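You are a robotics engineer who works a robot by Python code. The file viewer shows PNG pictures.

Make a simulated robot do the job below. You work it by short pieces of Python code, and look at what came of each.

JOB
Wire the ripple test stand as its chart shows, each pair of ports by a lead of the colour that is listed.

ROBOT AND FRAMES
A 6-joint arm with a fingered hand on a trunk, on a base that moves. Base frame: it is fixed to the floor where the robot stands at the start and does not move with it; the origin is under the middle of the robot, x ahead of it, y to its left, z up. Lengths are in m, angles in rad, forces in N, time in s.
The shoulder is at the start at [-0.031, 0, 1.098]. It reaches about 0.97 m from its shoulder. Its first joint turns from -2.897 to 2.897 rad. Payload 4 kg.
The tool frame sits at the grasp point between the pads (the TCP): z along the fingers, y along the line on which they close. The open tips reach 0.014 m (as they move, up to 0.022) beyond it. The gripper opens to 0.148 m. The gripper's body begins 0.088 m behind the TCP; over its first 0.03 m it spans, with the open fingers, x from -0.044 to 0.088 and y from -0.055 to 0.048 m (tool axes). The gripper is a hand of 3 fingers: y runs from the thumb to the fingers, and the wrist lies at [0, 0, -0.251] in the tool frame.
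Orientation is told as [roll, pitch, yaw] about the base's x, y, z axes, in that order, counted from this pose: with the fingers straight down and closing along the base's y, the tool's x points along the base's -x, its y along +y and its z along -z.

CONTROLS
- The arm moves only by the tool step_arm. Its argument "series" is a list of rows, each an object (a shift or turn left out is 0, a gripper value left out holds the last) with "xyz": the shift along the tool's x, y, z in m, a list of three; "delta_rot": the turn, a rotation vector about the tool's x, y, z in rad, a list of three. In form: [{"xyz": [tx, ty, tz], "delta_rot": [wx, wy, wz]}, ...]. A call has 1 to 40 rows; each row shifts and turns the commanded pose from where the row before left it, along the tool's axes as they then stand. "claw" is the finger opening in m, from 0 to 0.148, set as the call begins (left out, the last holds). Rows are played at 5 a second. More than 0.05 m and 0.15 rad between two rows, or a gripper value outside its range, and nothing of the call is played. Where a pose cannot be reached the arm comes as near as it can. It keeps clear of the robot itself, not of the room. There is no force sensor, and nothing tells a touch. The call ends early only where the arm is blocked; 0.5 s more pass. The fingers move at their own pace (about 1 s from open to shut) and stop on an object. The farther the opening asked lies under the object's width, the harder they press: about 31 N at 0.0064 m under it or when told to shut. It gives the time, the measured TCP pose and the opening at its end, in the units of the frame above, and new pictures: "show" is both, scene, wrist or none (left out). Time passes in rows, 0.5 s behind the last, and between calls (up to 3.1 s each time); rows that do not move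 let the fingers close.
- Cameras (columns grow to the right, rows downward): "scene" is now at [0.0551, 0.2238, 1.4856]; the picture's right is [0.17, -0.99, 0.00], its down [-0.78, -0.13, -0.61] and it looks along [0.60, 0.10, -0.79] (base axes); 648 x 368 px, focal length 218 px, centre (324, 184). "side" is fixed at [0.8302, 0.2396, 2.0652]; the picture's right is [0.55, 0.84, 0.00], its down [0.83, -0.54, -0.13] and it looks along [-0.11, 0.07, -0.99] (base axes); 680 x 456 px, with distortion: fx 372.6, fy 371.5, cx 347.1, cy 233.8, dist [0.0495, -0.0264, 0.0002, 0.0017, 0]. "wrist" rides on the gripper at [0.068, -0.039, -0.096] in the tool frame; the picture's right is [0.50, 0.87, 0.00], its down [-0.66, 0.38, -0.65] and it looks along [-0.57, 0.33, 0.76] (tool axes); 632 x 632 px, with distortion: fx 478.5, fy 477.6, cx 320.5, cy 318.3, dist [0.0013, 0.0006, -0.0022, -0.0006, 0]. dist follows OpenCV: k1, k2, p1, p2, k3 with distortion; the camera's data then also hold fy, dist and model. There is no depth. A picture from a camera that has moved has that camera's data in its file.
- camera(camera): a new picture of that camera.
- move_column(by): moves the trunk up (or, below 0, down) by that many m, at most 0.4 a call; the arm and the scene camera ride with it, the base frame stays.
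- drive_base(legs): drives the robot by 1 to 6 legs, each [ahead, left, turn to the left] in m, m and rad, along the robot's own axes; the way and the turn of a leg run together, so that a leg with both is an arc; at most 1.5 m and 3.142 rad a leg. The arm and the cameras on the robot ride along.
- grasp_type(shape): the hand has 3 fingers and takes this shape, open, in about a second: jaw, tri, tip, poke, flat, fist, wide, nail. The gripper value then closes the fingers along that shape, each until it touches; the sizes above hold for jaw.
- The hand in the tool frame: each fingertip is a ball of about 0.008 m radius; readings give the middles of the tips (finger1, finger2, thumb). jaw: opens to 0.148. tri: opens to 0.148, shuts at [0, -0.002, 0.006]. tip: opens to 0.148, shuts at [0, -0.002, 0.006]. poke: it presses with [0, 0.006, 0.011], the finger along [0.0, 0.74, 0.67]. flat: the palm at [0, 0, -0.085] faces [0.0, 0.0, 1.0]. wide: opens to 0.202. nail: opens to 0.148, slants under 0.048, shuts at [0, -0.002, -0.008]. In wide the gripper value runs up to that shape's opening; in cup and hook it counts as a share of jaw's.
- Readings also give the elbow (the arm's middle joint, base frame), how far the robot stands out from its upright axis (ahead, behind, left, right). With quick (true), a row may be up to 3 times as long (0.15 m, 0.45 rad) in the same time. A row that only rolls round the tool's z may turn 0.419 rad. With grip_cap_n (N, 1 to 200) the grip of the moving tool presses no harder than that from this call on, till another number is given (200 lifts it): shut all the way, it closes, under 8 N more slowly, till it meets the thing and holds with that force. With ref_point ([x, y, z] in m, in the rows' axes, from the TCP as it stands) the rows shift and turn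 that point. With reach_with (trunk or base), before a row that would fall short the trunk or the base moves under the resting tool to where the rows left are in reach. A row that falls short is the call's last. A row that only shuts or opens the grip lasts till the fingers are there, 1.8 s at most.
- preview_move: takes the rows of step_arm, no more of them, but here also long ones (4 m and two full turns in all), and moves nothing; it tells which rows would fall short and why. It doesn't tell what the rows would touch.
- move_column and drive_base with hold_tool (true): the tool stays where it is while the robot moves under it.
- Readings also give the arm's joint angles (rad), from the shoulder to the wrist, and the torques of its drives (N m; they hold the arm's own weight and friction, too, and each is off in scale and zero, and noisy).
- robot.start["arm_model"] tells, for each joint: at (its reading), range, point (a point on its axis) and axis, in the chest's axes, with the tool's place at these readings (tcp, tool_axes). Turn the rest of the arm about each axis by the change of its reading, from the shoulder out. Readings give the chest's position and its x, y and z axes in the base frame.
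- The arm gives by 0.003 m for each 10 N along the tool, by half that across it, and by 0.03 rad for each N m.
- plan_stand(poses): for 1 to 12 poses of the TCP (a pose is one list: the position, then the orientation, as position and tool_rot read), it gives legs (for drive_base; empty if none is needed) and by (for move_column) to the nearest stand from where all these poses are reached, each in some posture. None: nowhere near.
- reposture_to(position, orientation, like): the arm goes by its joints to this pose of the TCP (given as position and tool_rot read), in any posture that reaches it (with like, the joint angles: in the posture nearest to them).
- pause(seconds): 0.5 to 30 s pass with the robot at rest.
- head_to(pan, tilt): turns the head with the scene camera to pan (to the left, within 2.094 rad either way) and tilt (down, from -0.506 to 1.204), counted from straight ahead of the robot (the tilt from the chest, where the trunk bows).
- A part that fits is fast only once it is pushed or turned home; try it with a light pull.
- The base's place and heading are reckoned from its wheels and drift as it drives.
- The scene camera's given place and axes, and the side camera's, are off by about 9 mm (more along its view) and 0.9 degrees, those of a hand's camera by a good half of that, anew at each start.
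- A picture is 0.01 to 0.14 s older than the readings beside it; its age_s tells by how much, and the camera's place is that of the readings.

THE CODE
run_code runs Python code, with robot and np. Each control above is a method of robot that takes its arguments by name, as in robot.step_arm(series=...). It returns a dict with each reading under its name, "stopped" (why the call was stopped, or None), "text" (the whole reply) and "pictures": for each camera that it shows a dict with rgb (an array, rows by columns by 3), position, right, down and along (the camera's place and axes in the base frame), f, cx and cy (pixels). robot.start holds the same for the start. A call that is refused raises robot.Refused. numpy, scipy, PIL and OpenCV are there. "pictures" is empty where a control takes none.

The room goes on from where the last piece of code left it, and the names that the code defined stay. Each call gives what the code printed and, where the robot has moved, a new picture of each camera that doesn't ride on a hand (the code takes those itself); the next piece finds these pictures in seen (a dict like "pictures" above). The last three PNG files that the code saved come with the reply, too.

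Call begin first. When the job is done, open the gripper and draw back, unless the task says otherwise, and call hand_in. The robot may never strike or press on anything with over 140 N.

Request:
begin()

```text
The code runs in /workdir/runs/start0.
clock: 0.0
position: [0.3349, 0.0832, 1.1236]
tool_rot: [0.0, -0.001, -0.001]
opening: 0.1479
shape: jaw
fingertips: [[0.0711, 0.0411, 0.0069], [-0.0712, 0.0409, 0.0065], [-0.0004, -0.0813, 0.0058]]
joint angles: [-0.257, -0.14, 0.0, 1.955, -0.042, 1.178, -1.3]
joint torques: [-0.52, -9.84, 0.73, -7.28, -0.06, 0.09, -0.16]
elbow: [0.014, -0.0003, 1.4738]
trunk travel left (down, up): [-0.25, 0.067]
robot x, y, heading: [0.0045, -0.0003, 0.003]
stands out: [0.418, 0.293, 0.336, 0.26]
chest position: [-0.0606, 0.0008, 1.1028]
chest axes: [[0.988, 0.0, -0.1542], [0.0, 1.0, 0.0], [0.1542, 0.0, 0.988]]
head pan, tilt: [0.169, 0.915]
at 0 s; pictures: scene, side
```

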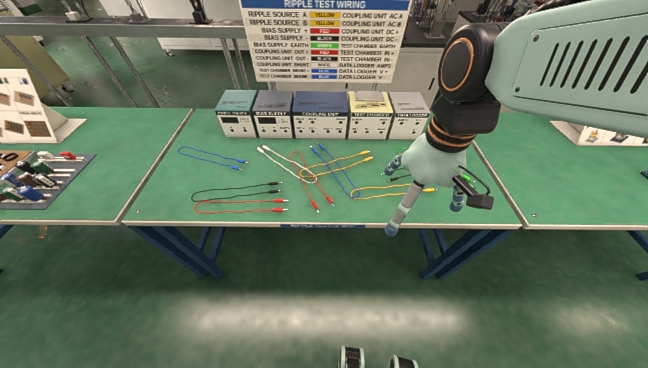

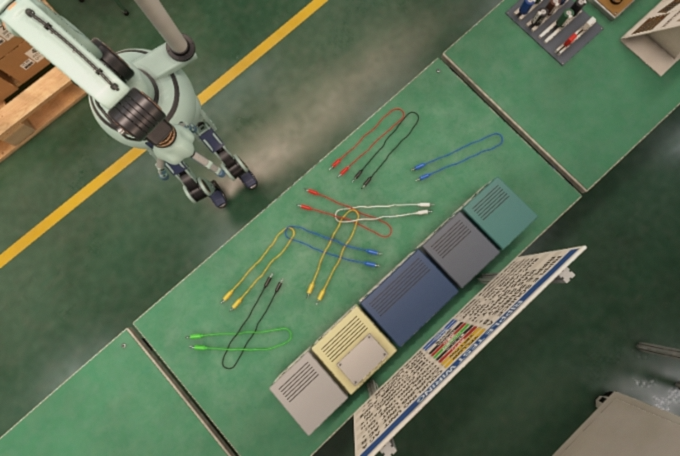

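```python
import numpy as np, cv2, json
from PIL import Image
st=robot.start
for k,v in st.items():
    if k not in('pictures',): print(k, ':', v)
for k,p in st['pictures'].items():
    print(k,{a:b for a,b in p.items() if a!='rgb'})
def sv(name,im,box=None,z=1):
    if isinstance(im,dict): im=im['rgb']
    I=Image.fromarray(np.asarray(im).astype(np.uint8))
    if box: I=I.crop(box)
    if z!=1: I=I.resize((int(I.width*z),int(I.height*z)),Image.LANCZOS)
    I.save(name)
sv('a.png',st['pictures']['scene'],(200,0,460,150),5)
sv('b.png',st['pictures']['side'],(140,50,600,456),3)
```

```text
stopped : None
text : clock: 0.0
position: [0.3349, 0.0832, 1.1236]
tool_rot: [0.0, -0.001, -0.001]
opening: 0.1479
shape: jaw
fingertips: [[0.0711, 0.0411, 0.0069], [-0.0712, 0.0409, 0.0065], [-0.0004, -0.0813, 0.0058]]
joint angles: [-0.257, -0.14, 0.0, 1.955, -0.042, 1.178, -1.3]
joint torques: [-0.52, -9.84, 0.73, -7.28, -0.06, 0.09, -0.16]
elbow: [0.014, -0.0003, 1.4738]
trunk travel left (down, up): [-0.25, 0.067]
robot x, y, heading: [0.0045, -0.0003, 0.003]
stands out: [0.418, 0.293, 0.336, 0.26]
chest position: [-0.0606, 0.0008, 1.1028]
chest axes: [[0.988, 0.0, -0.1542], [0.0, 1.0, 0.0], [0.1542, 0.0, 0.988]]
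head pan, tilt: [0.169, 0.915]
clock : 0.0
position : [0.3349, 0.0832, 1.1236]
tool_rot : [0.0, -0.001, -0.001]
opening : 0.1479
shape : jaw
fingertips : [[0.0711, 0.0411, 0.0069], [-0.0712, 0.0409, 0.0065], [-0.0004, -0.0813, 0.0058]]
joint angles : [-0.257, -0.14, 0.0, 1.955, -0.042, 1.178, -1.3]
joint torques : [-0.52, -9.84, 0.73, -7.28, -0.06, 0.09, -0.16]
elbow : [0.014, -0.0003, 1.4738]
trunk travel left (down, up) : [-0.25, 0.067]
robot x, y, heading : [0.0045, -0.0003, 0.003]
stands out : [0.418, 0.293, 0.336, 0.26]
chest position : [-0.0606, 0.0008, 1.1028]
chest axes : [[0.988, 0.0, -0.1542], [0.0, 1.0, 0.0], [0.1542, 0.0, 0.988]]
head pan, tilt : [0.169, 0.915]
arm_model : {'at': [-0.25726, -0.14032, 0.0, 1.95459, -0.04241, 1.17775, -1.30027], 'range': [[-2.86234, 2.86234], [-1.46608, 2.05949], [0.0, 0.0], [0.03491, 2.56563], [-2.86234, 2.86234], [-2.00713, 2.00713], [-3.00197, 3.00197]], 'point': [[0.03, 0.0, -0.1675], [0.03, 0.0, 0.0], [0.0148, -0.004, 0.1112], [0.0158, -0.0037, 0.376], [0.1284, 0.0259, 0.3863], [0.349, 0.0839, 0.3297], [0.3598, 0.0839, 0.2605]], 'axis': [[0.0, 0.0, -1.0], [-0.2545, 0.9671, 0.0], [0.0, 0.0, 0.0], [-0.2545, 0.9671, 0.0], [0.9386, 0.247, -0.241], [-0.2642, 0.9636, -0.0412], [0.1544, 0.0001, -0.988]], 'slides': [False, False, False, False, False, False, False], 'tcp': [0.3877, 0.084, 0.082], 'tool_axes': [[-0.988, -0.0001, -0.1544], [-0.0001, 1.0, 0.0], [0.1544, 0.0001, -0.988]]}
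scene {'position': array([0.0551, 0.2238, 1.4856]), 'right': array([ 0.1681, -0.9858,  0.    ]), 'down': array([-0.7808, -0.1332, -0.6104]), 'along': array([ 0.6017,  0.1026, -0.7921]), 'f': 218.2, 'cx': 324.0, 'cy': 184.0, 'age_s': 0.046}
wrist {'position': array([0.2683, 0.047 , 1.2201]), 'right': array([-5.007e-01,  8.656e-01,  7.000e-04]), 'down': array([0.6549, 0.3783, 0.6542]), 'along': array([ 0.5661,  0.328 , -0.7563]), 'f': 478.5, 'cx': 320.5, 'cy': 318.3, 'fy': 477.6, 'dist': array([ 0.0013,  0.0006, -0.0022, -0.0006,  0.    ]), 'model': 'radial', 'age_s': 0.028}
side {'position': array([0.8302, 0.2396, 2.0652]), 'right': array([0.5499, 0.8352, 0.    ]), 'down': array([ 0.8276, -0.5449, -0.1348]), 'along': array([-0.1126,  0.0741, -0.9909]), 'f': 372.6, 'cx': 347.1, 'cy': 233.8, 'fy': 371.5, 'dist': array([ 0.0495, -0.0264,  0.0002,  0.0017,  0.    ]), 'model': 'radial', 'age_s': 0.089}
at 0 s; pictures: a.png, b.png
```

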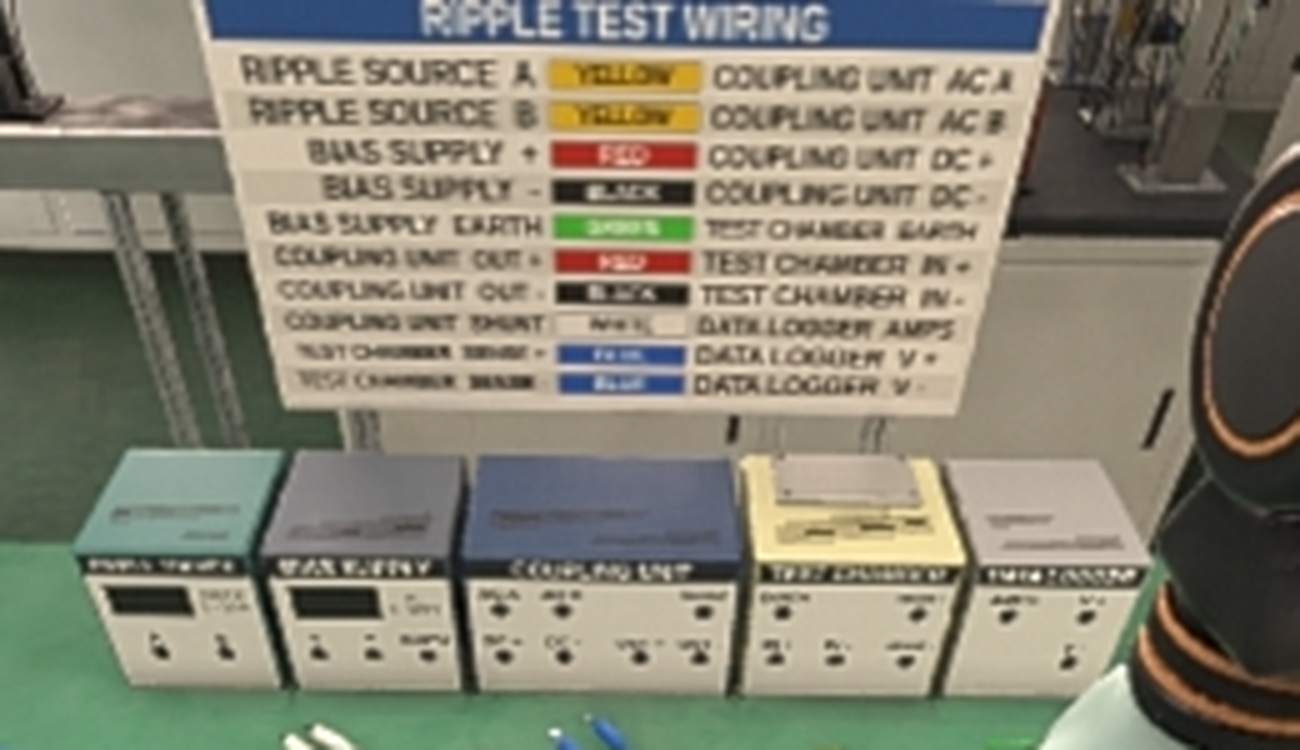

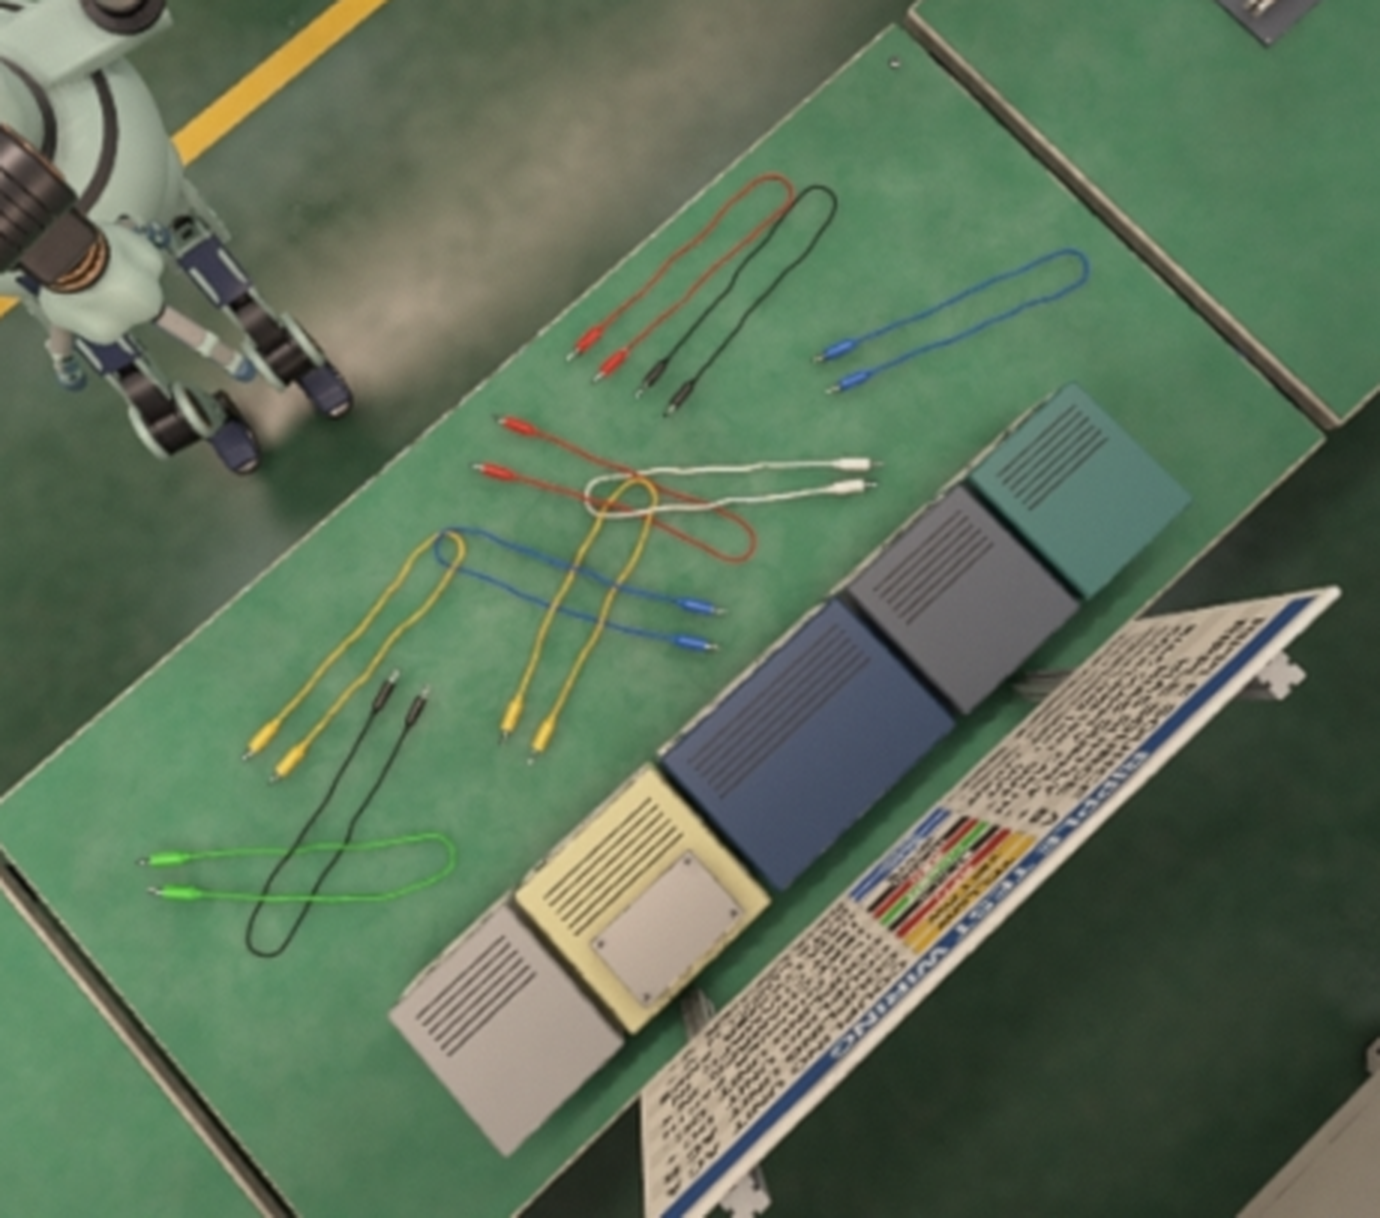

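```python
from scipy.spatial.transform import Rotation as Rot
def Kd(c):
    K=np.array([[c['f'],0,c['cx']],[0,c.get('fy',c['f']),c['cy']],[0,0,1.]])
    d=np.array(c.get('dist',np.zeros(5)),float)
    return K,d
def Rc(c): return np.array([c['right'],c['down'],c['along']],float).T
def ray(c,uv):
    K,d=Kd(c)
    p=cv2.undistortPoints(np.array(uv,float).reshape(-1,1,2),K,d).reshape(2)
    v=Rc(c)@np.array([p[0],p[1],1]); return np.array(c['position'],float),v/np.linalg.norm(v)
def proj(c,P):
    K,d=Kd(c); P=np.atleast_2d(P)
    Q=(P-np.array(c['position']))@Rc(c)
    uv,_=cv2.projectPoints(Q.astype(float),np.zeros(3),np.zeros(3),K,d)
    return uv.reshape(-1,2)
def onz(c,uv,z):
    o,v=ray(c,uv); return o+v*(z-o[2])/v[2]
def tri(obs):
    A=np.zeros((3,3));b=np.zeros(3);rs=[]
    for c,uv in obs:
        o,v=ray(c,uv);M=np.eye(3)-np.outer(v,v);A+=M;b+=M@o;rs.append((o,M))
    P=np.linalg.solve(A,b)
    return P,[float(np.linalg.norm(M@(P-o))) for o,M in rs]
np.set_printoptions(precision=4,suppress=True,linewidth=160)
S0=st['pictures']['scene'];D0=st['pictures']['side']
def b2(u,v): return (140+u/3,50+v/3)
def a2(u,v): return (200+u/5,v/5)
for n,a,b in [('teal back left',a2(130,450),b2(1191,497)),('teal front left',a2(76,553),b2(1072,381)),('logger front right',a2(1150,563),b2(389,1015)),('logger back right',a2(1103,462),b2(507,1155)),('screw',(138,211.5),b2(895,63)),('white',(258,149),b2(881,464)),('red',(287,210),b2(568,358)),('blue',(247,162),b2(815,359))]:
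    print(n,tri([(S0,a),(D0,b)]))
sv('a.png',st['pictures']['wrist'])
sv('b.png',st['pictures']['scene'],(120,80,530,240),4)
```

```text
teal back left (array([0.9715, 0.854 , 0.9216]), [0.009310219144596552, 0.009310219144596541])
teal front left (array([0.805 , 0.8273, 0.9204]), [0.009243638763619277, 0.009243638763619378])
logger front right (array([ 0.9577, -0.1051,  0.9177]), [0.009054099762249457, 0.009054099762249348])
logger back right (array([ 1.1278, -0.0803,  0.9142]), [0.007129599342397182, 0.0071295993423972515])
screw (array([0.3527, 0.9623, 0.7754]), [0.014339900621622808, 0.01433990062162293])
white (array([0.7619, 0.6585, 0.7597]), [0.006102947539667722, 0.006102947539667712])
red (array([0.451 , 0.4219, 0.774 ]), [0.01061102333758363, 0.01061102333758351])
blue (array([0.6229, 0.6447, 0.8177]), [0.002862812899147152, 0.0028628128991471094])
at 0 s; pictures: a.png, b.png
```

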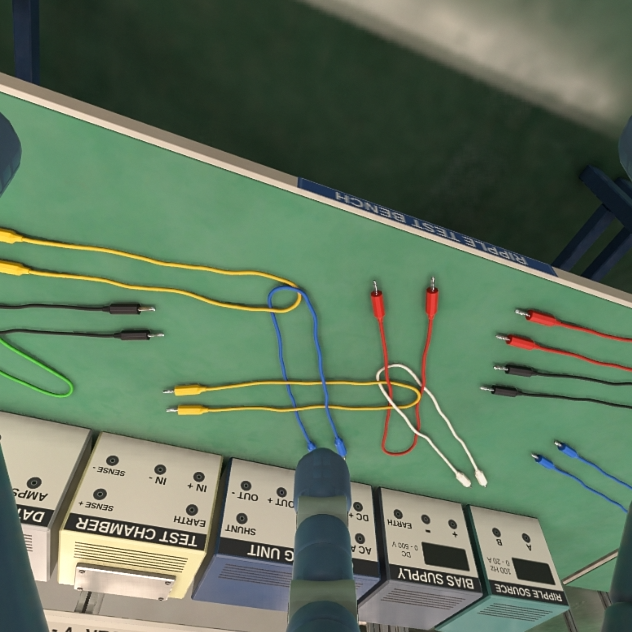

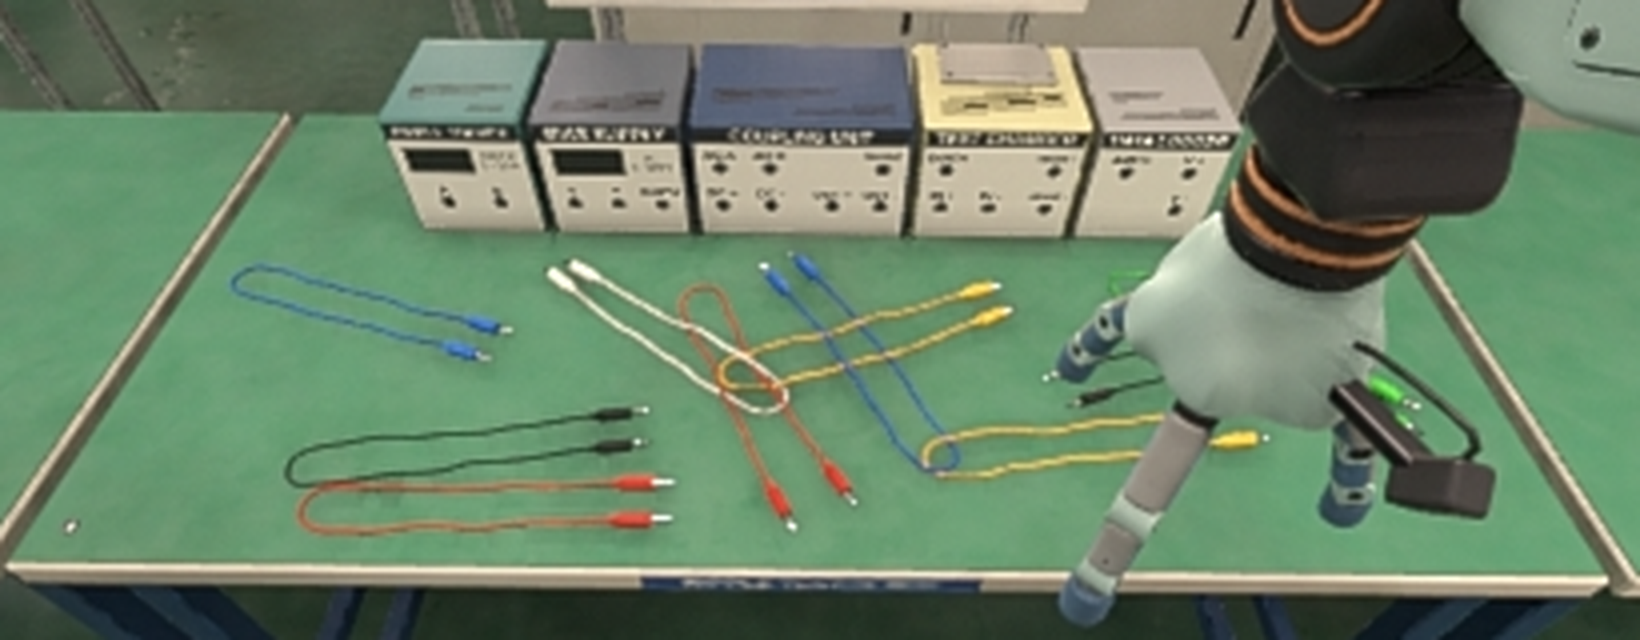

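```python
import time
R0=np.diag([-1.,1,-1])
def Rof(r): return Rot.from_euler('xyz',r['tool_rot']).as_matrix()@R0
def rpy(R): return Rot.from_matrix(R@R0).as_euler('xyz')
last=st
def upd(r):
    global last
    last=r
    if r.get('stopped'): print('STOPPED:',r['stopped'])
    return r
r=upd(robot.grasp_type(shape='nail'))
print(r['text'])
pics={}
for c in (0.08,0.048,0.035,0.024,0.012,0.0):
    r=upd(robot.step_arm(series=[{}]*3,claw=c,show='both'))
    print(c,r['opening'],r['fingertips'],r['position'])
    pics[c]=r['pictures']
sv('a.png',np.hstack([pics[c]['wrist']['rgb'] for c in (0.048,0.024,0.012)]))
sv('b.png',np.hstack([pics[c]['scene']['rgb'][110:260,370:510] for c in (0.048,0.024,0.012)]),z=4)
```

```text
clock: 0.9
position: [0.3349, 0.0832, 1.1236]
tool_rot: [0.0, -0.001, -0.001]
opening: 0.1479
shape: nail
fingertips: [[0.0711, 0.0411, 0.0069], [-0.0712, 0.0409, 0.0065], [-0.0004, -0.0813, 0.0058]]
joint angles: [-0.257, -0.14, 0.0, 1.955, -0.042, 1.178, -1.3]
joint torques: [-0.51, -9.41, 0.8, -7.12, -0.06, 0.05, -0.13]
elbow: [0.014, -0.0003, 1.4738]
trunk travel left (down, up): [-0.25, 0.067]
robot x, y, heading: [0.0045, -0.0003, 0.003]
stands out: [0.418, 0.293, 0.336, 0.26]
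chest position: [-0.0606, 0.0008, 1.1028]
chest axes: [[0.988, 0.0, -0.1542], [0.0, 1.0, 0.0], [0.1542, 0.0, 0.988]]
head pan, tilt: [0.169, 0.915]
0.08 0.0795 [[0.0408, 0.0241, 0.0063], [-0.0412, 0.0241, 0.006], [-0.0004, -0.0479, 0.0059]] [0.3349, 0.0832, 1.1236]
0.048 0.0483 [[0.0272, 0.016, -0.0083], [-0.0271, 0.0164, -0.008], [-0.0003, -0.0315, -0.0072]] [0.3349, 0.0832, 1.1236]
0.035 0.0334 [[0.0212, 0.0118, -0.0088], [-0.0209, 0.0118, -0.0098], [0.0006, -0.0249, -0.0073]] [0.3349, 0.0832, 1.1236]
0.024 0.023 [[0.0173, 0.0106, -0.0093], [-0.0171, 0.0093, -0.0092], [-0.0004, -0.0206, -0.0093]] [0.3349, 0.0832, 1.1236]
0.012 0.0103 [[0.0112, 0.007, -0.0072], [-0.0109, 0.0069, -0.0085], [-0.0001, -0.0142, -0.008]] [0.3349, 0.0832, 1.1236]
0.0 0.0002 [[0.0054, 0.0033, -0.009], [-0.0044, 0.0043, -0.009], [0.0005, -0.0048, -0.009]] [0.3349, 0.0832, 1.1236]
at 10 s; pictures: scene, side, a.png, b.png
```

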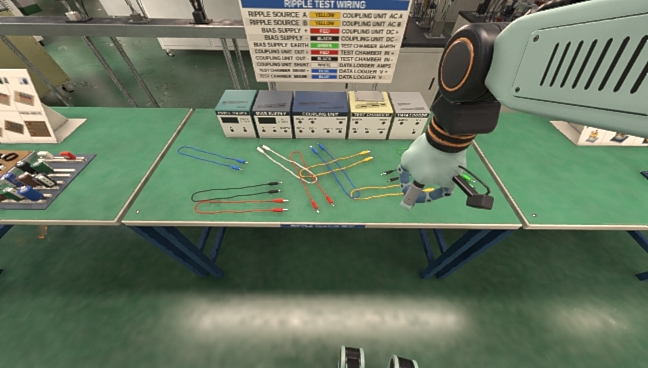

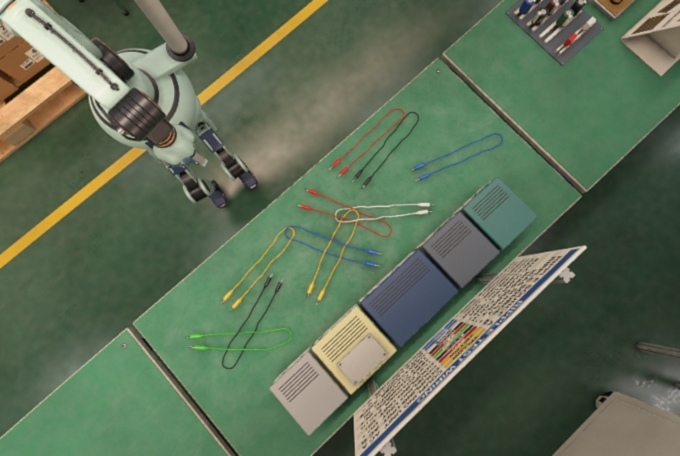

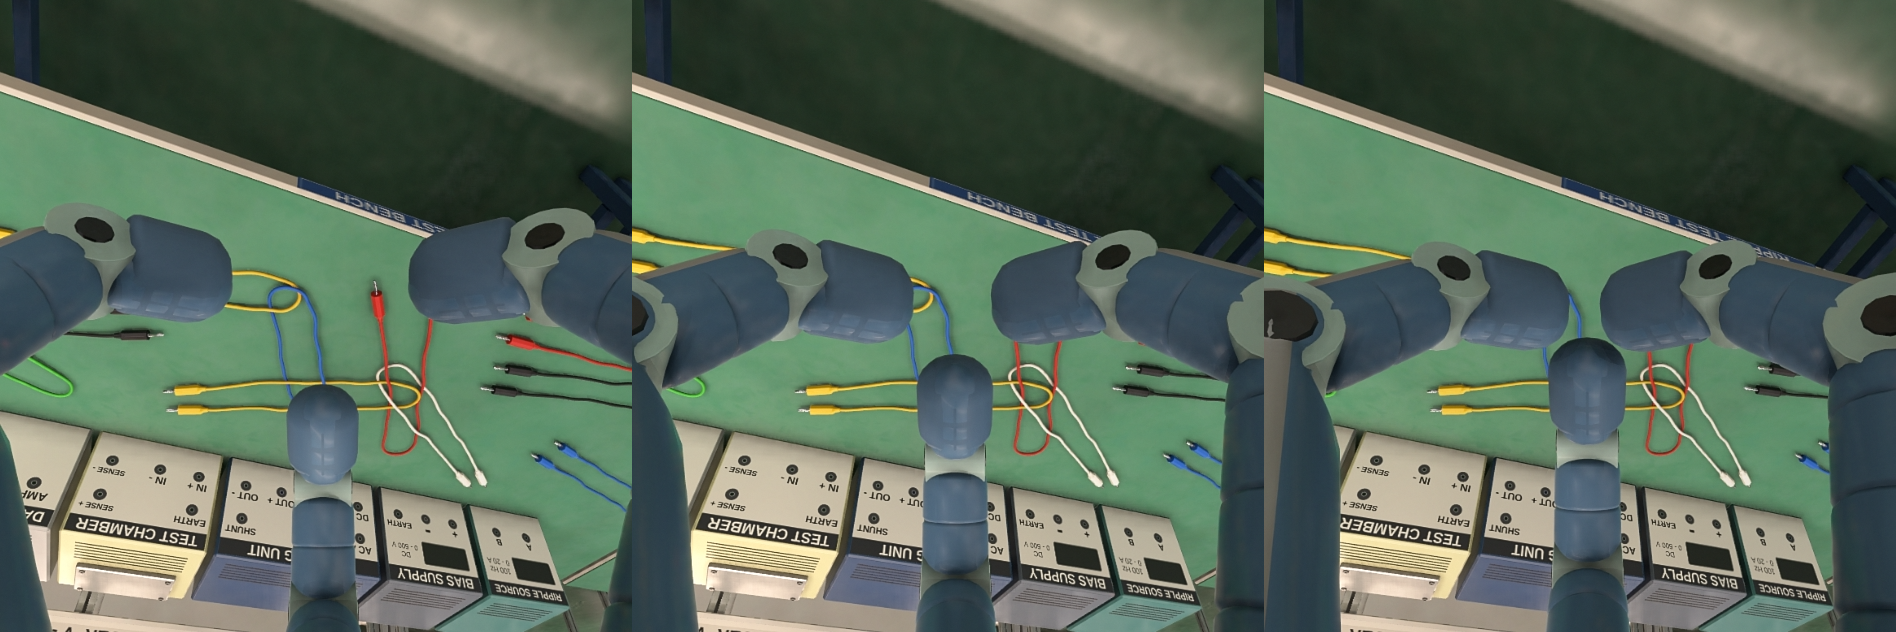

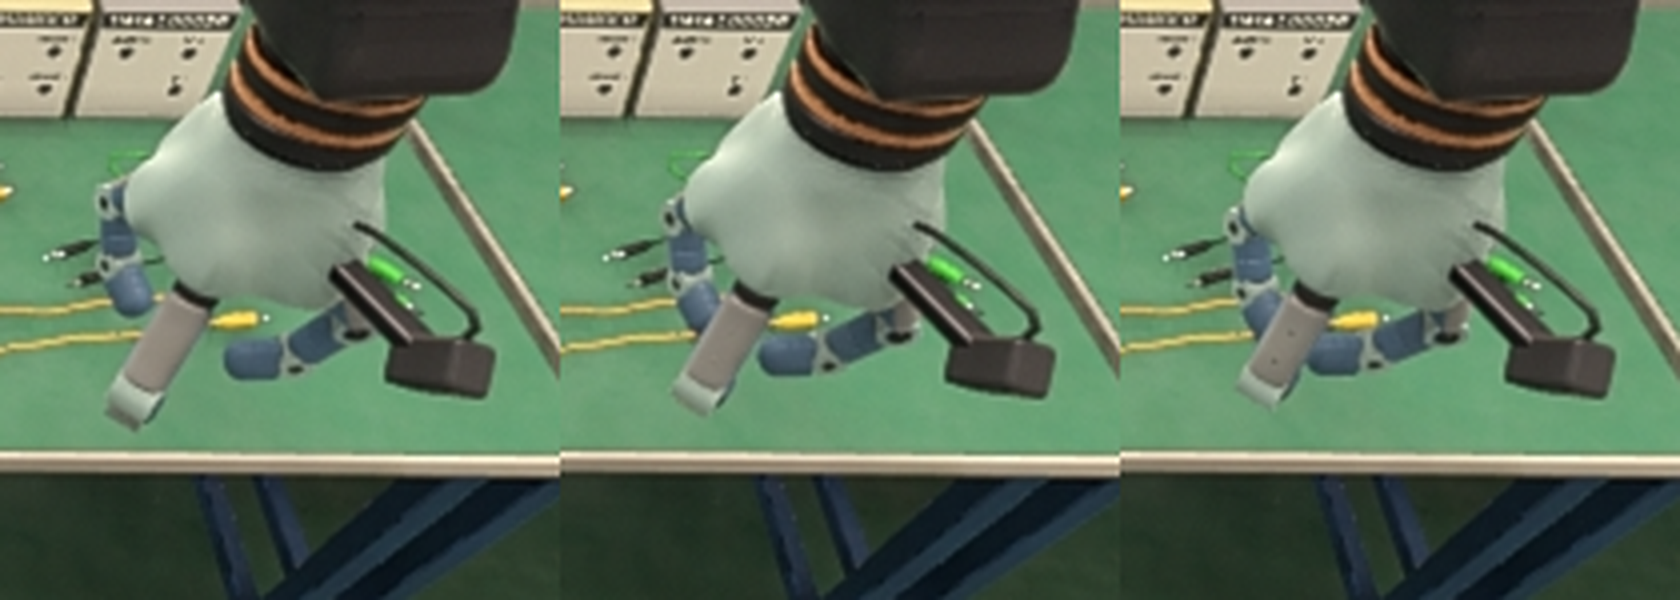

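```python
pn=pics
allp={}
for sh in ('jaw','tip','tri'):
    r=upd(robot.grasp_type(shape=sh))
    for c in (0.03,0.012,0.0):
        r=upd(robot.step_arm(series=[{}]*4,claw=c,show='both'))
        print(sh,c,r['opening'],r['fingertips'])
        allp[sh,c]=r['pictures']
sv('a.png',np.hstack([allp[sh,0.012]['wrist']['rgb'] for sh in ('jaw','tip','tri')]))
sv('b.png',np.hstack([allp[sh,0.012]['scene']['rgb'][110:260,370:510] for sh in ('jaw','tip','tri')]),z=4)
sv('c.png',pn[0.012]['wrist'],z=2)
```

```text
jaw 0.03 0.0303 [[0.0204, 0.0111, 0.006], [-0.0206, 0.0105, 0.0045], [0.0001, -0.0231, 0.0061]]
jaw 0.012 0.0123 [[0.012, 0.0054, 0.0065], [-0.011, 0.0068, 0.0066], [-0.0005, -0.0144, 0.006]]
jaw 0.0 0.0001 [[0.0061, 0.0039, 0.0064], [-0.0048, 0.003, 0.0064], [0.0006, -0.0051, 0.0046]]
tip 0.03 0.0302 [[0.0196, 0.0112, 0.0052], [-0.0192, 0.0108, 0.0053], [0.0005, -0.0234, 0.006]]
tip 0.012 0.0121 [[0.0115, 0.0069, 0.0052], [-0.0124, 0.007, 0.0066], [-0.0005, -0.0139, 0.0056]]
tip 0.0 0.0 [[0.0057, 0.0031, 0.0057], [-0.0042, 0.003, 0.0061], [-0.0004, -0.0059, 0.0051]]
tri 0.03 0.029 [[0.0188, 0.0119, 0.0059], [-0.0192, 0.0111, 0.0063], [0.0001, -0.0233, 0.0058]]
tri 0.012 0.012 [[0.0119, 0.0065, 0.0063], [-0.0132, 0.0066, 0.0058], [-0.0002, -0.0136, 0.0056]]
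tri 0.0 0.0002 [[0.0055, 0.0039, 0.0052], [-0.005, 0.0043, 0.0055], [-0.0003, -0.0055, 0.0053]]
at 32 s; pictures: scene, side, a.png, b.png, c.png
```

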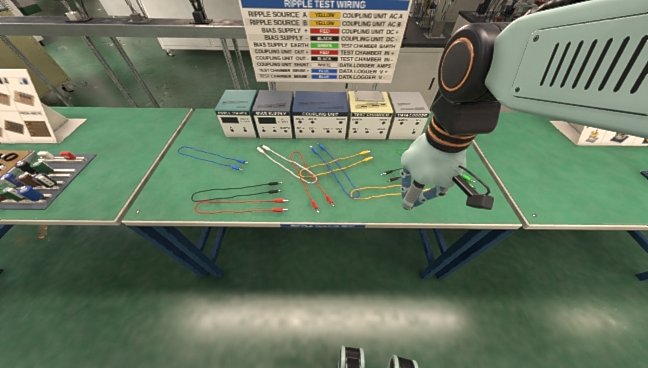

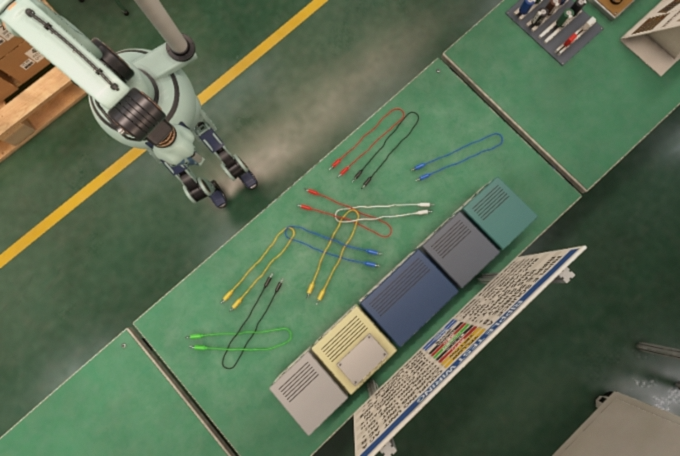

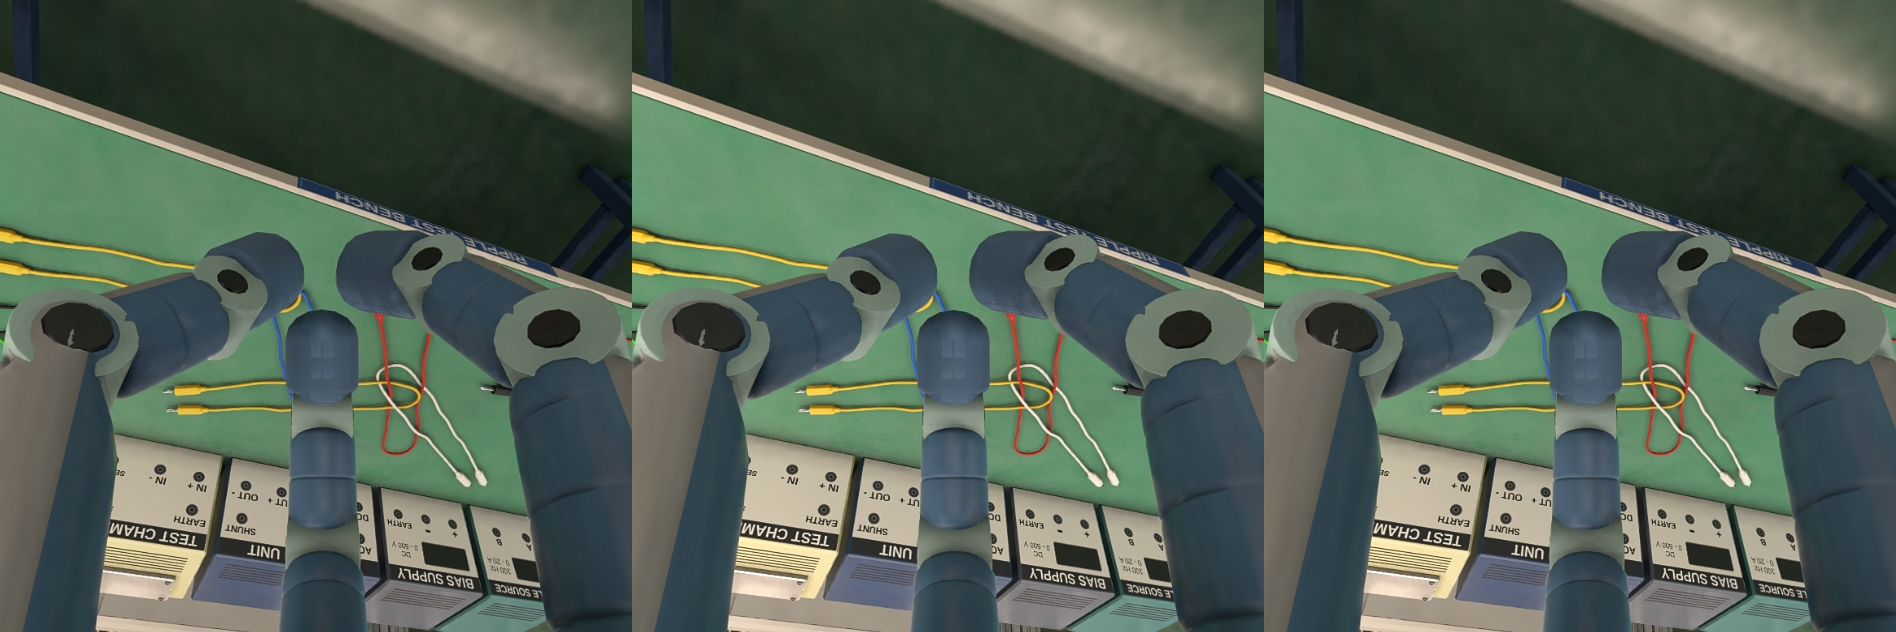

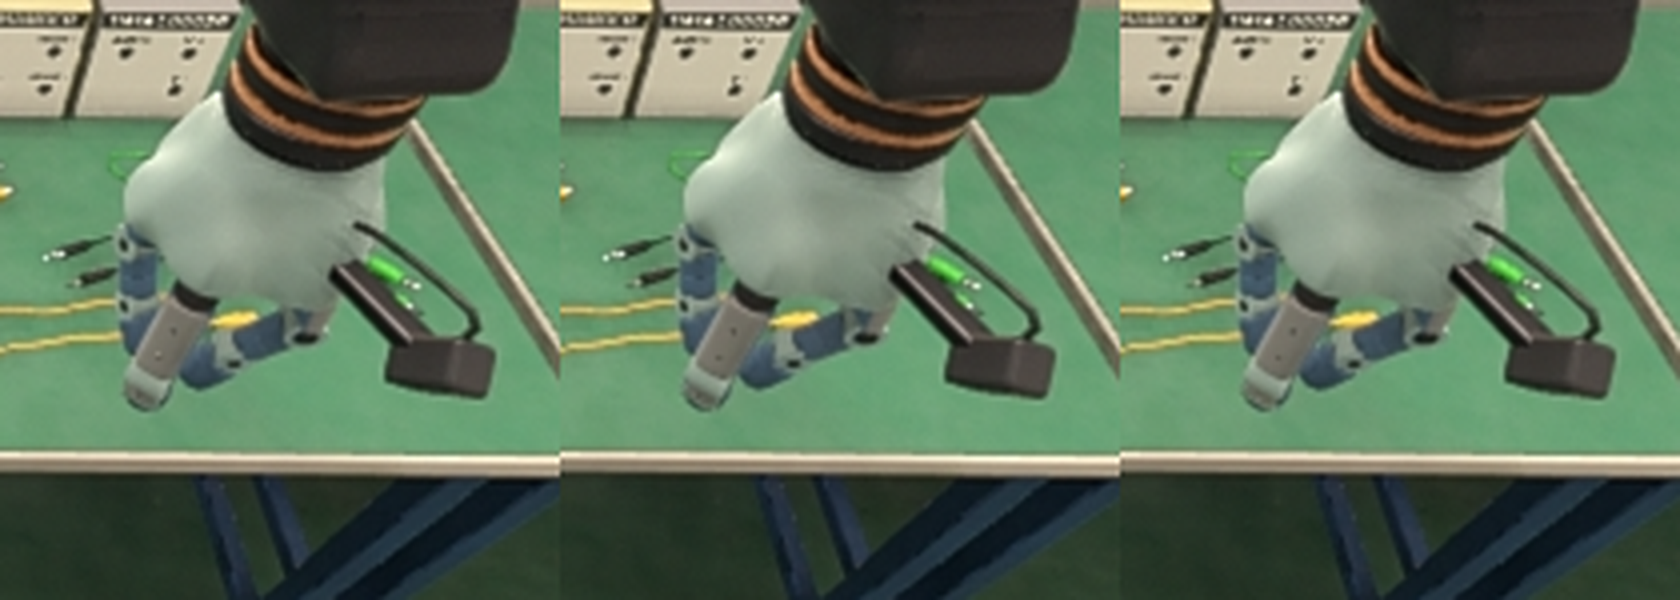

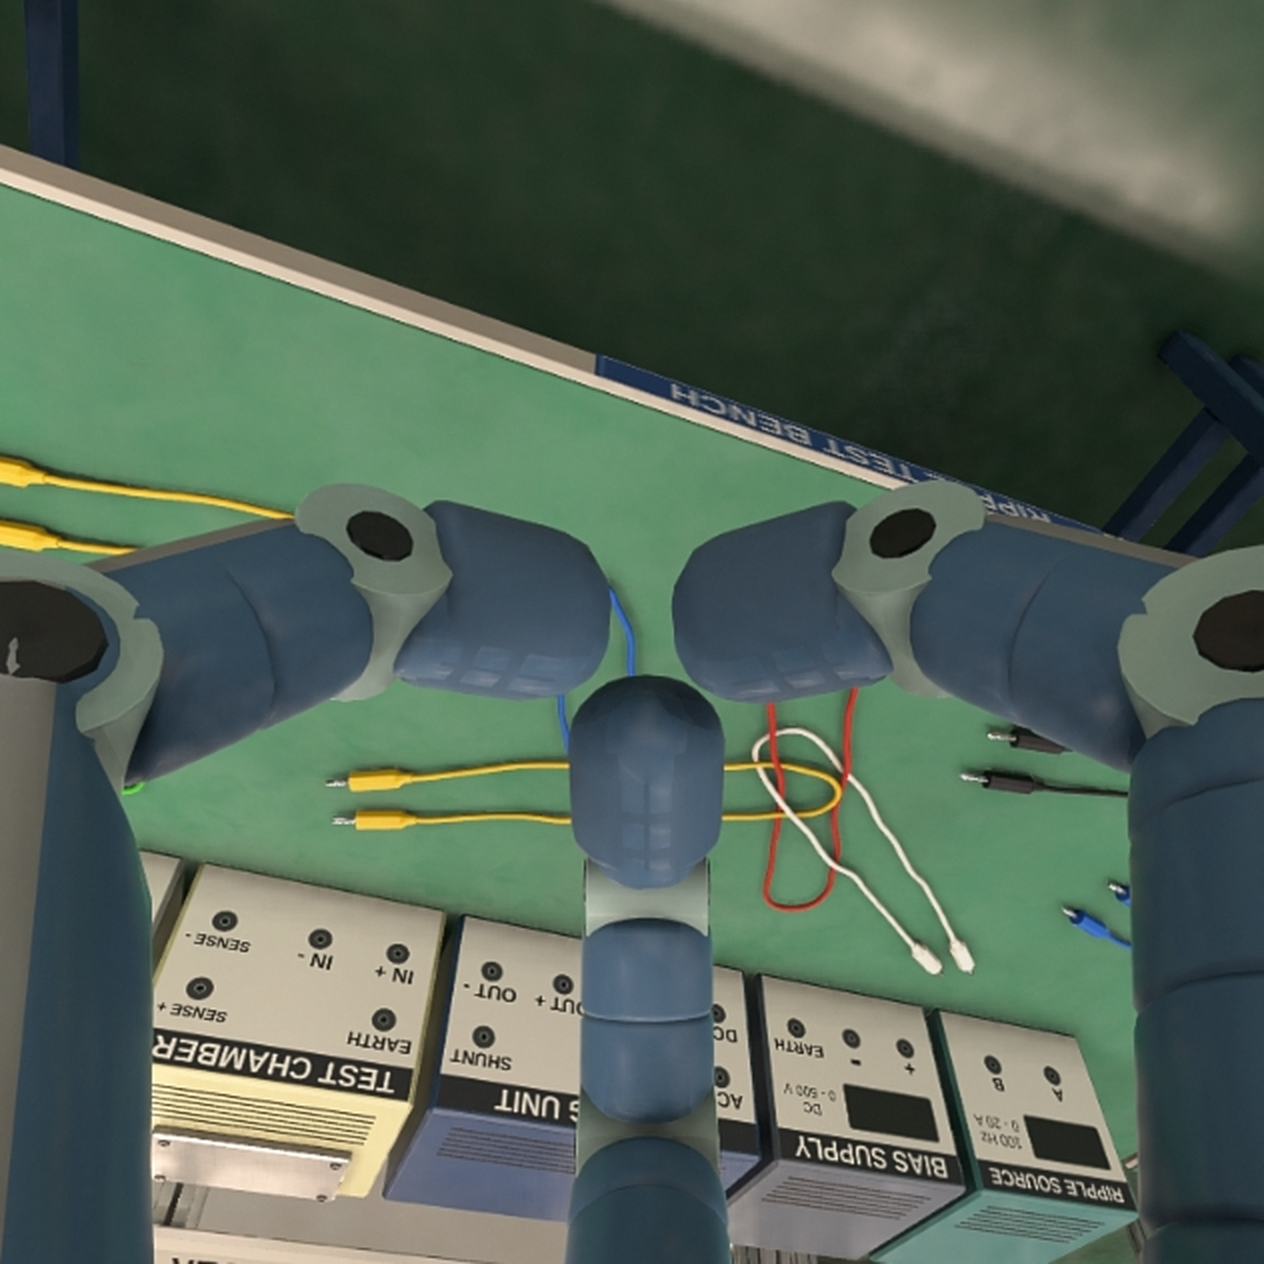

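```python
W0=st['pictures']['wrist']
Rt=Rof(st);pt=np.array(st['position'])
camR_nom=Rt.T@Rc(W0);camP_nom=Rt.T@(W0['position']-pt)
print(camR_nom.T,camP_nom)
def mkcam(P,R,base=W0):
    c={k:base[k] for k in('f','fy','cx','cy','dist') if k in base}
    c.update(position=np.array(P),right=R[:,0],down=R[:,1],along=R[:,2]);return c
CT=mkcam(camP_nom,camR_nom)
def fj(uv,az,off):
    e=np.array([np.cos(az),np.sin(az),0]);n=np.array([-np.sin(az),np.cos(az),0])
    o,v=ray(CT,uv)
    if n@o<0:n=-n
    t=(off-n@o)/(n@v);P=o+t*v
    return round(P@e,4),round(P[2],4)
for nm,pts in [('nail',[((189,267),-90),((18,314),-90),((451,267),30),((622,314),30)]),('jaw',[((233,281),-90),((77,326),-90),((427,259),30),((553,328),30)])]:
    for uv,az in pts: print(nm,az,fj(uv,np.radians(az),0.0075))
for c in (0.048,0.024,0.012,0.0): 
    pass
print(proj(CT,np.array([[0.0112, 0.007, -0.0072], [-0.0109, 0.0069, -0.0085], [-0.0001, -0.0142, -0.008]])))
print(proj(CT,np.array([[0.012, 0.0054, 0.0065], [-0.011, 0.0068, 0.0066], [-0.0005, -0.0144, 0.006]])))
# leads in bench frame
for n,uv in [('red tip',(568,358)),('red front of body',(578,349)),('red rear',(603,328))]:
    print(n,onz(D0,b2(*uv),0.77))
```

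```text
[[ 0.5016  0.8651 -0.0012]
 [-0.6552  0.379  -0.6535]
 [-0.565   0.3286  0.7569]] [ 0.0665 -0.0363 -0.0966]
nail -90 (np.float64(0.0316), np.float64(-0.0194))
nail -90 (np.float64(0.0511), np.float64(-0.0452))
nail 30 (np.float64(0.0351), np.float64(-0.0219))
nail 30 (np.float64(0.0541), np.float64(-0.0469))
jaw -90 (np.float64(0.0225), np.float64(-0.0179))
jaw -90 (np.float64(0.0437), np.float64(-0.0436))
jaw 30 (np.float64(0.0313), np.float64(-0.0163))
jaw 30 (np.float64(0.0456), np.float64(-0.045))
[[361.1351 293.7931]
 [314.4797 354.6794]
 [258.871  293.0574]]
[[354.1232 256.306 ]
 [314.4416 317.0739]
 [262.7309 260.3239]]
red tip [0.4524 0.4119 0.77  ]
red front of body [0.4496 0.428  0.77  ]
red rear [0.4443 0.4673 0.77  ]
at 32 s; pictures: none, as the robot has not moved
```

```python
am=st['arm_model']
JI=[0,1,3,4,5,6]
AX=np.array(am['axis'])[JI];AX/=np.linalg.norm(AX,axis=1)[:,None]
PT=np.array(am['point'])[JI];Q0=np.array(am['at'])[JI];RNG=np.array(am['range'])[JI]
TA=np.array(am['tool_axes']);print(TA)
def chest(r):
    A=np.array(r['chest axes']).T
    U,_,Vt=np.linalg.svd(A);return np.array(r['chest position']),U@Vt
cp,cR=chest(st)
print(cp+cR@np.array(am['tcp']),st['position']); print(cR@TA.T)
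r=upd(robot.head_to(pan=0.0,tilt=1.2))
sv('a.png',r['pictures']['scene'],z=2)
print(r['text'])
sv('b.png',D0,(0,0,340,260),4)
```

```text
[[-0.988  -0.0001 -0.1544]
 [-0.0001  1.      0.    ]
 [ 0.1544  0.0001 -0.988 ]]
[0.3351 0.0848 1.124 ] [0.3349, 0.0832, 1.1236]
[[-1.     -0.0001  0.0002]
 [-0.0001  1.      0.0001]
 [-0.0002  0.     -1.    ]]
clock: 32.7
position: [0.3349, 0.0832, 1.1236]
tool_rot: [0.0, -0.001, -0.001]
opening: 0.0002
shape: tri
fingertips: [[0.0055, 0.0039, 0.0052], [-0.005, 0.0043, 0.0055], [-0.0003, -0.0055, 0.0053]]
joint angles: [-0.257, -0.14, 0.0, 1.955, -0.042, 1.178, -1.3]
joint torques: [-0.21, -9.17, 0.86, -6.99, -0.07, 0.03, -0.12]
elbow: [0.014, -0.0003, 1.4738]
trunk travel left (down, up): [-0.25, 0.067]
robot x, y, heading: [0.0045, -0.0003, 0.003]
stands out: [0.386, 0.293, 0.335, 0.26]
chest position: [-0.0606, 0.0008, 1.1028]
chest axes: [[0.988, 0.0, -0.1542], [0.0, 1.0, 0.0], [0.1542, 0.0, 0.988]]
head pan, tilt: [0.0, 1.201]
at 33 s; pictures: scene, side, a.png, b.png
```

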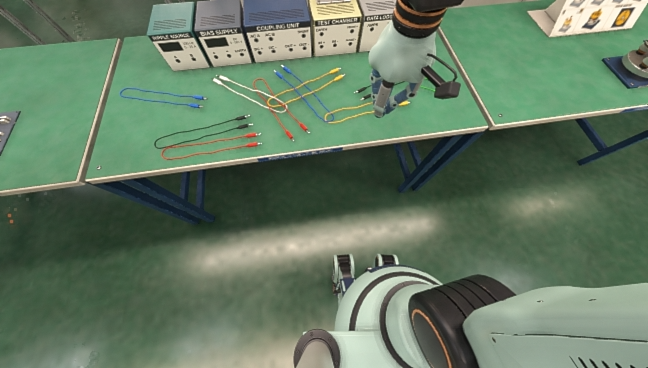

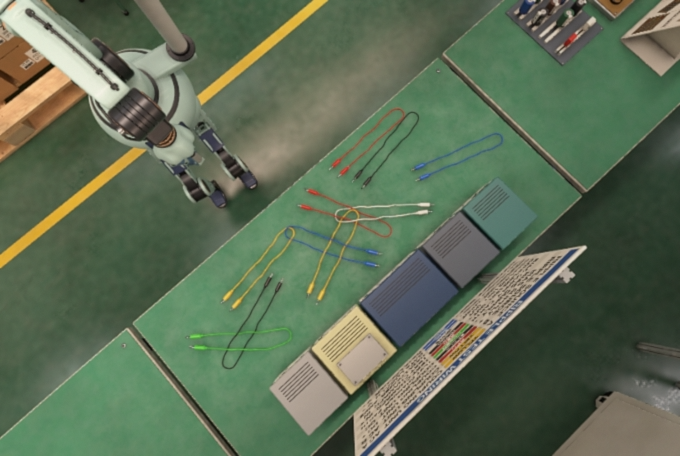

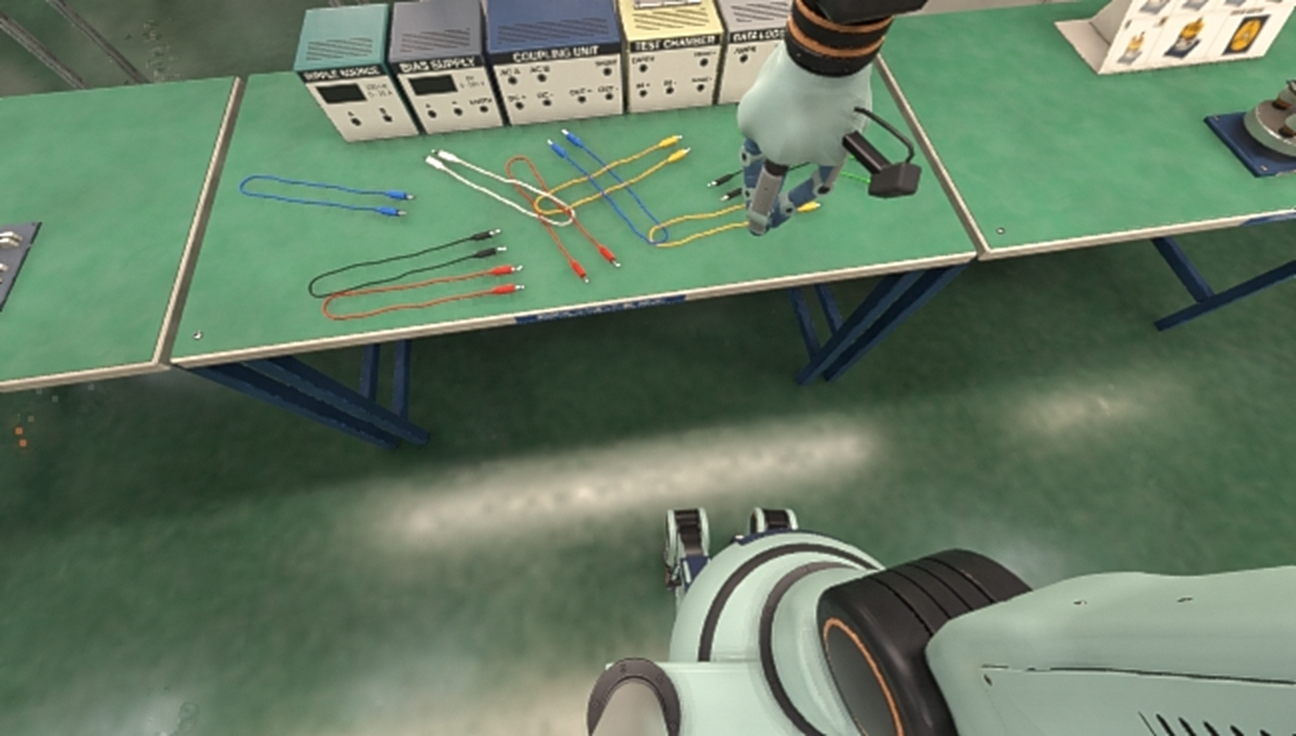

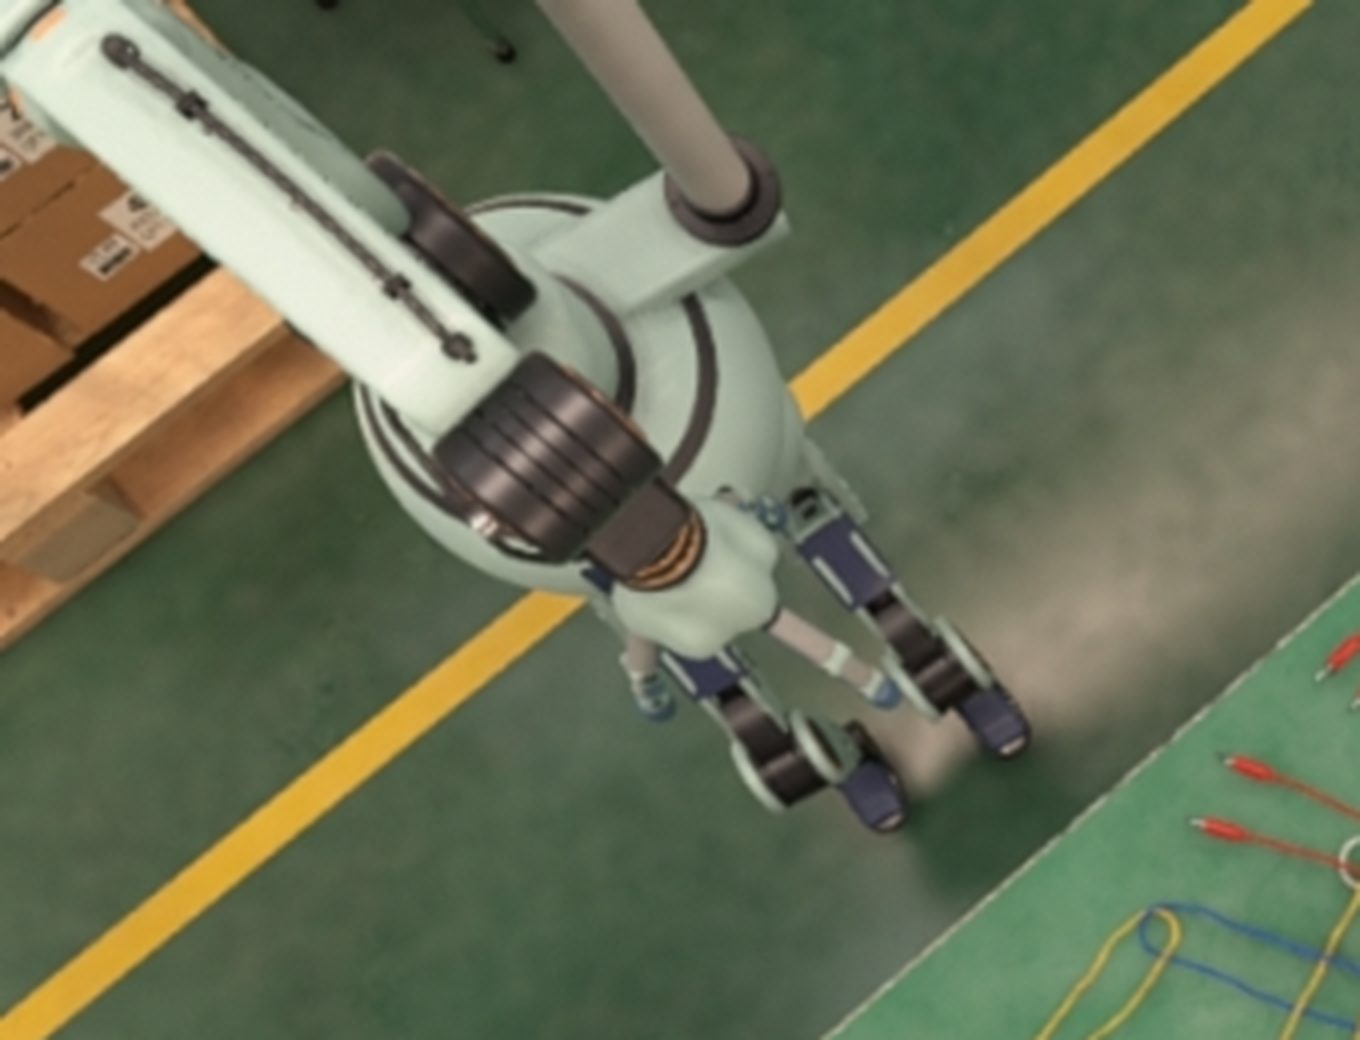

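```python
S1=r['pictures']['scene']
print('knee L',tri([(S1,(686/2,512/2)),(D0,(955/4,700/4))]))
print('knee R',tri([(S1,(772/2,512/2)),(D0,(808/4,795/4))]))
for z in (0.7,0.8,0.9): print('pelvis front',z,onz(S1,(790/2,532/2),z),onz(D0,(740/4,540/4),z))
for uv in [(172,360),(975,255),(520,318)]: print(onz(S1,(uv[0]/2,uv[1]/2),0.77))
for uv in [(896,26),(0,803),(1325,437)]: print(onz(D0,b2(*uv),0.77))
```

```text
knee L (array([0.0949, 0.1012, 0.2927]), [0.011558725340947783, 0.011558725340947817])
knee R (array([ 0.0948, -0.1169,  0.2779]), [0.005871842536596168, 0.005871842536596084])
pelvis front 0.7 [ 0.0425 -0.0231  0.7   ] [0.0186 0.0358 0.7   ]
pelvis front 0.8 [0.0414 0.0073 0.8   ] [0.0781 0.0507 0.8   ]
pelvis front 0.9 [0.0404 0.0378 0.9   ] [0.1375 0.0656 0.9   ]
[0.3191 1.0289 0.77  ]
[ 0.5342 -0.4113  0.77  ]
[0.4001 0.4387 0.77  ]
[0.3211 0.9796 0.77  ]
[ 0.538  -0.4029  0.77  ]
[1.0207 1.0949 0.77  ]
at 33 s; pictures: none, as the robot has not moved
```

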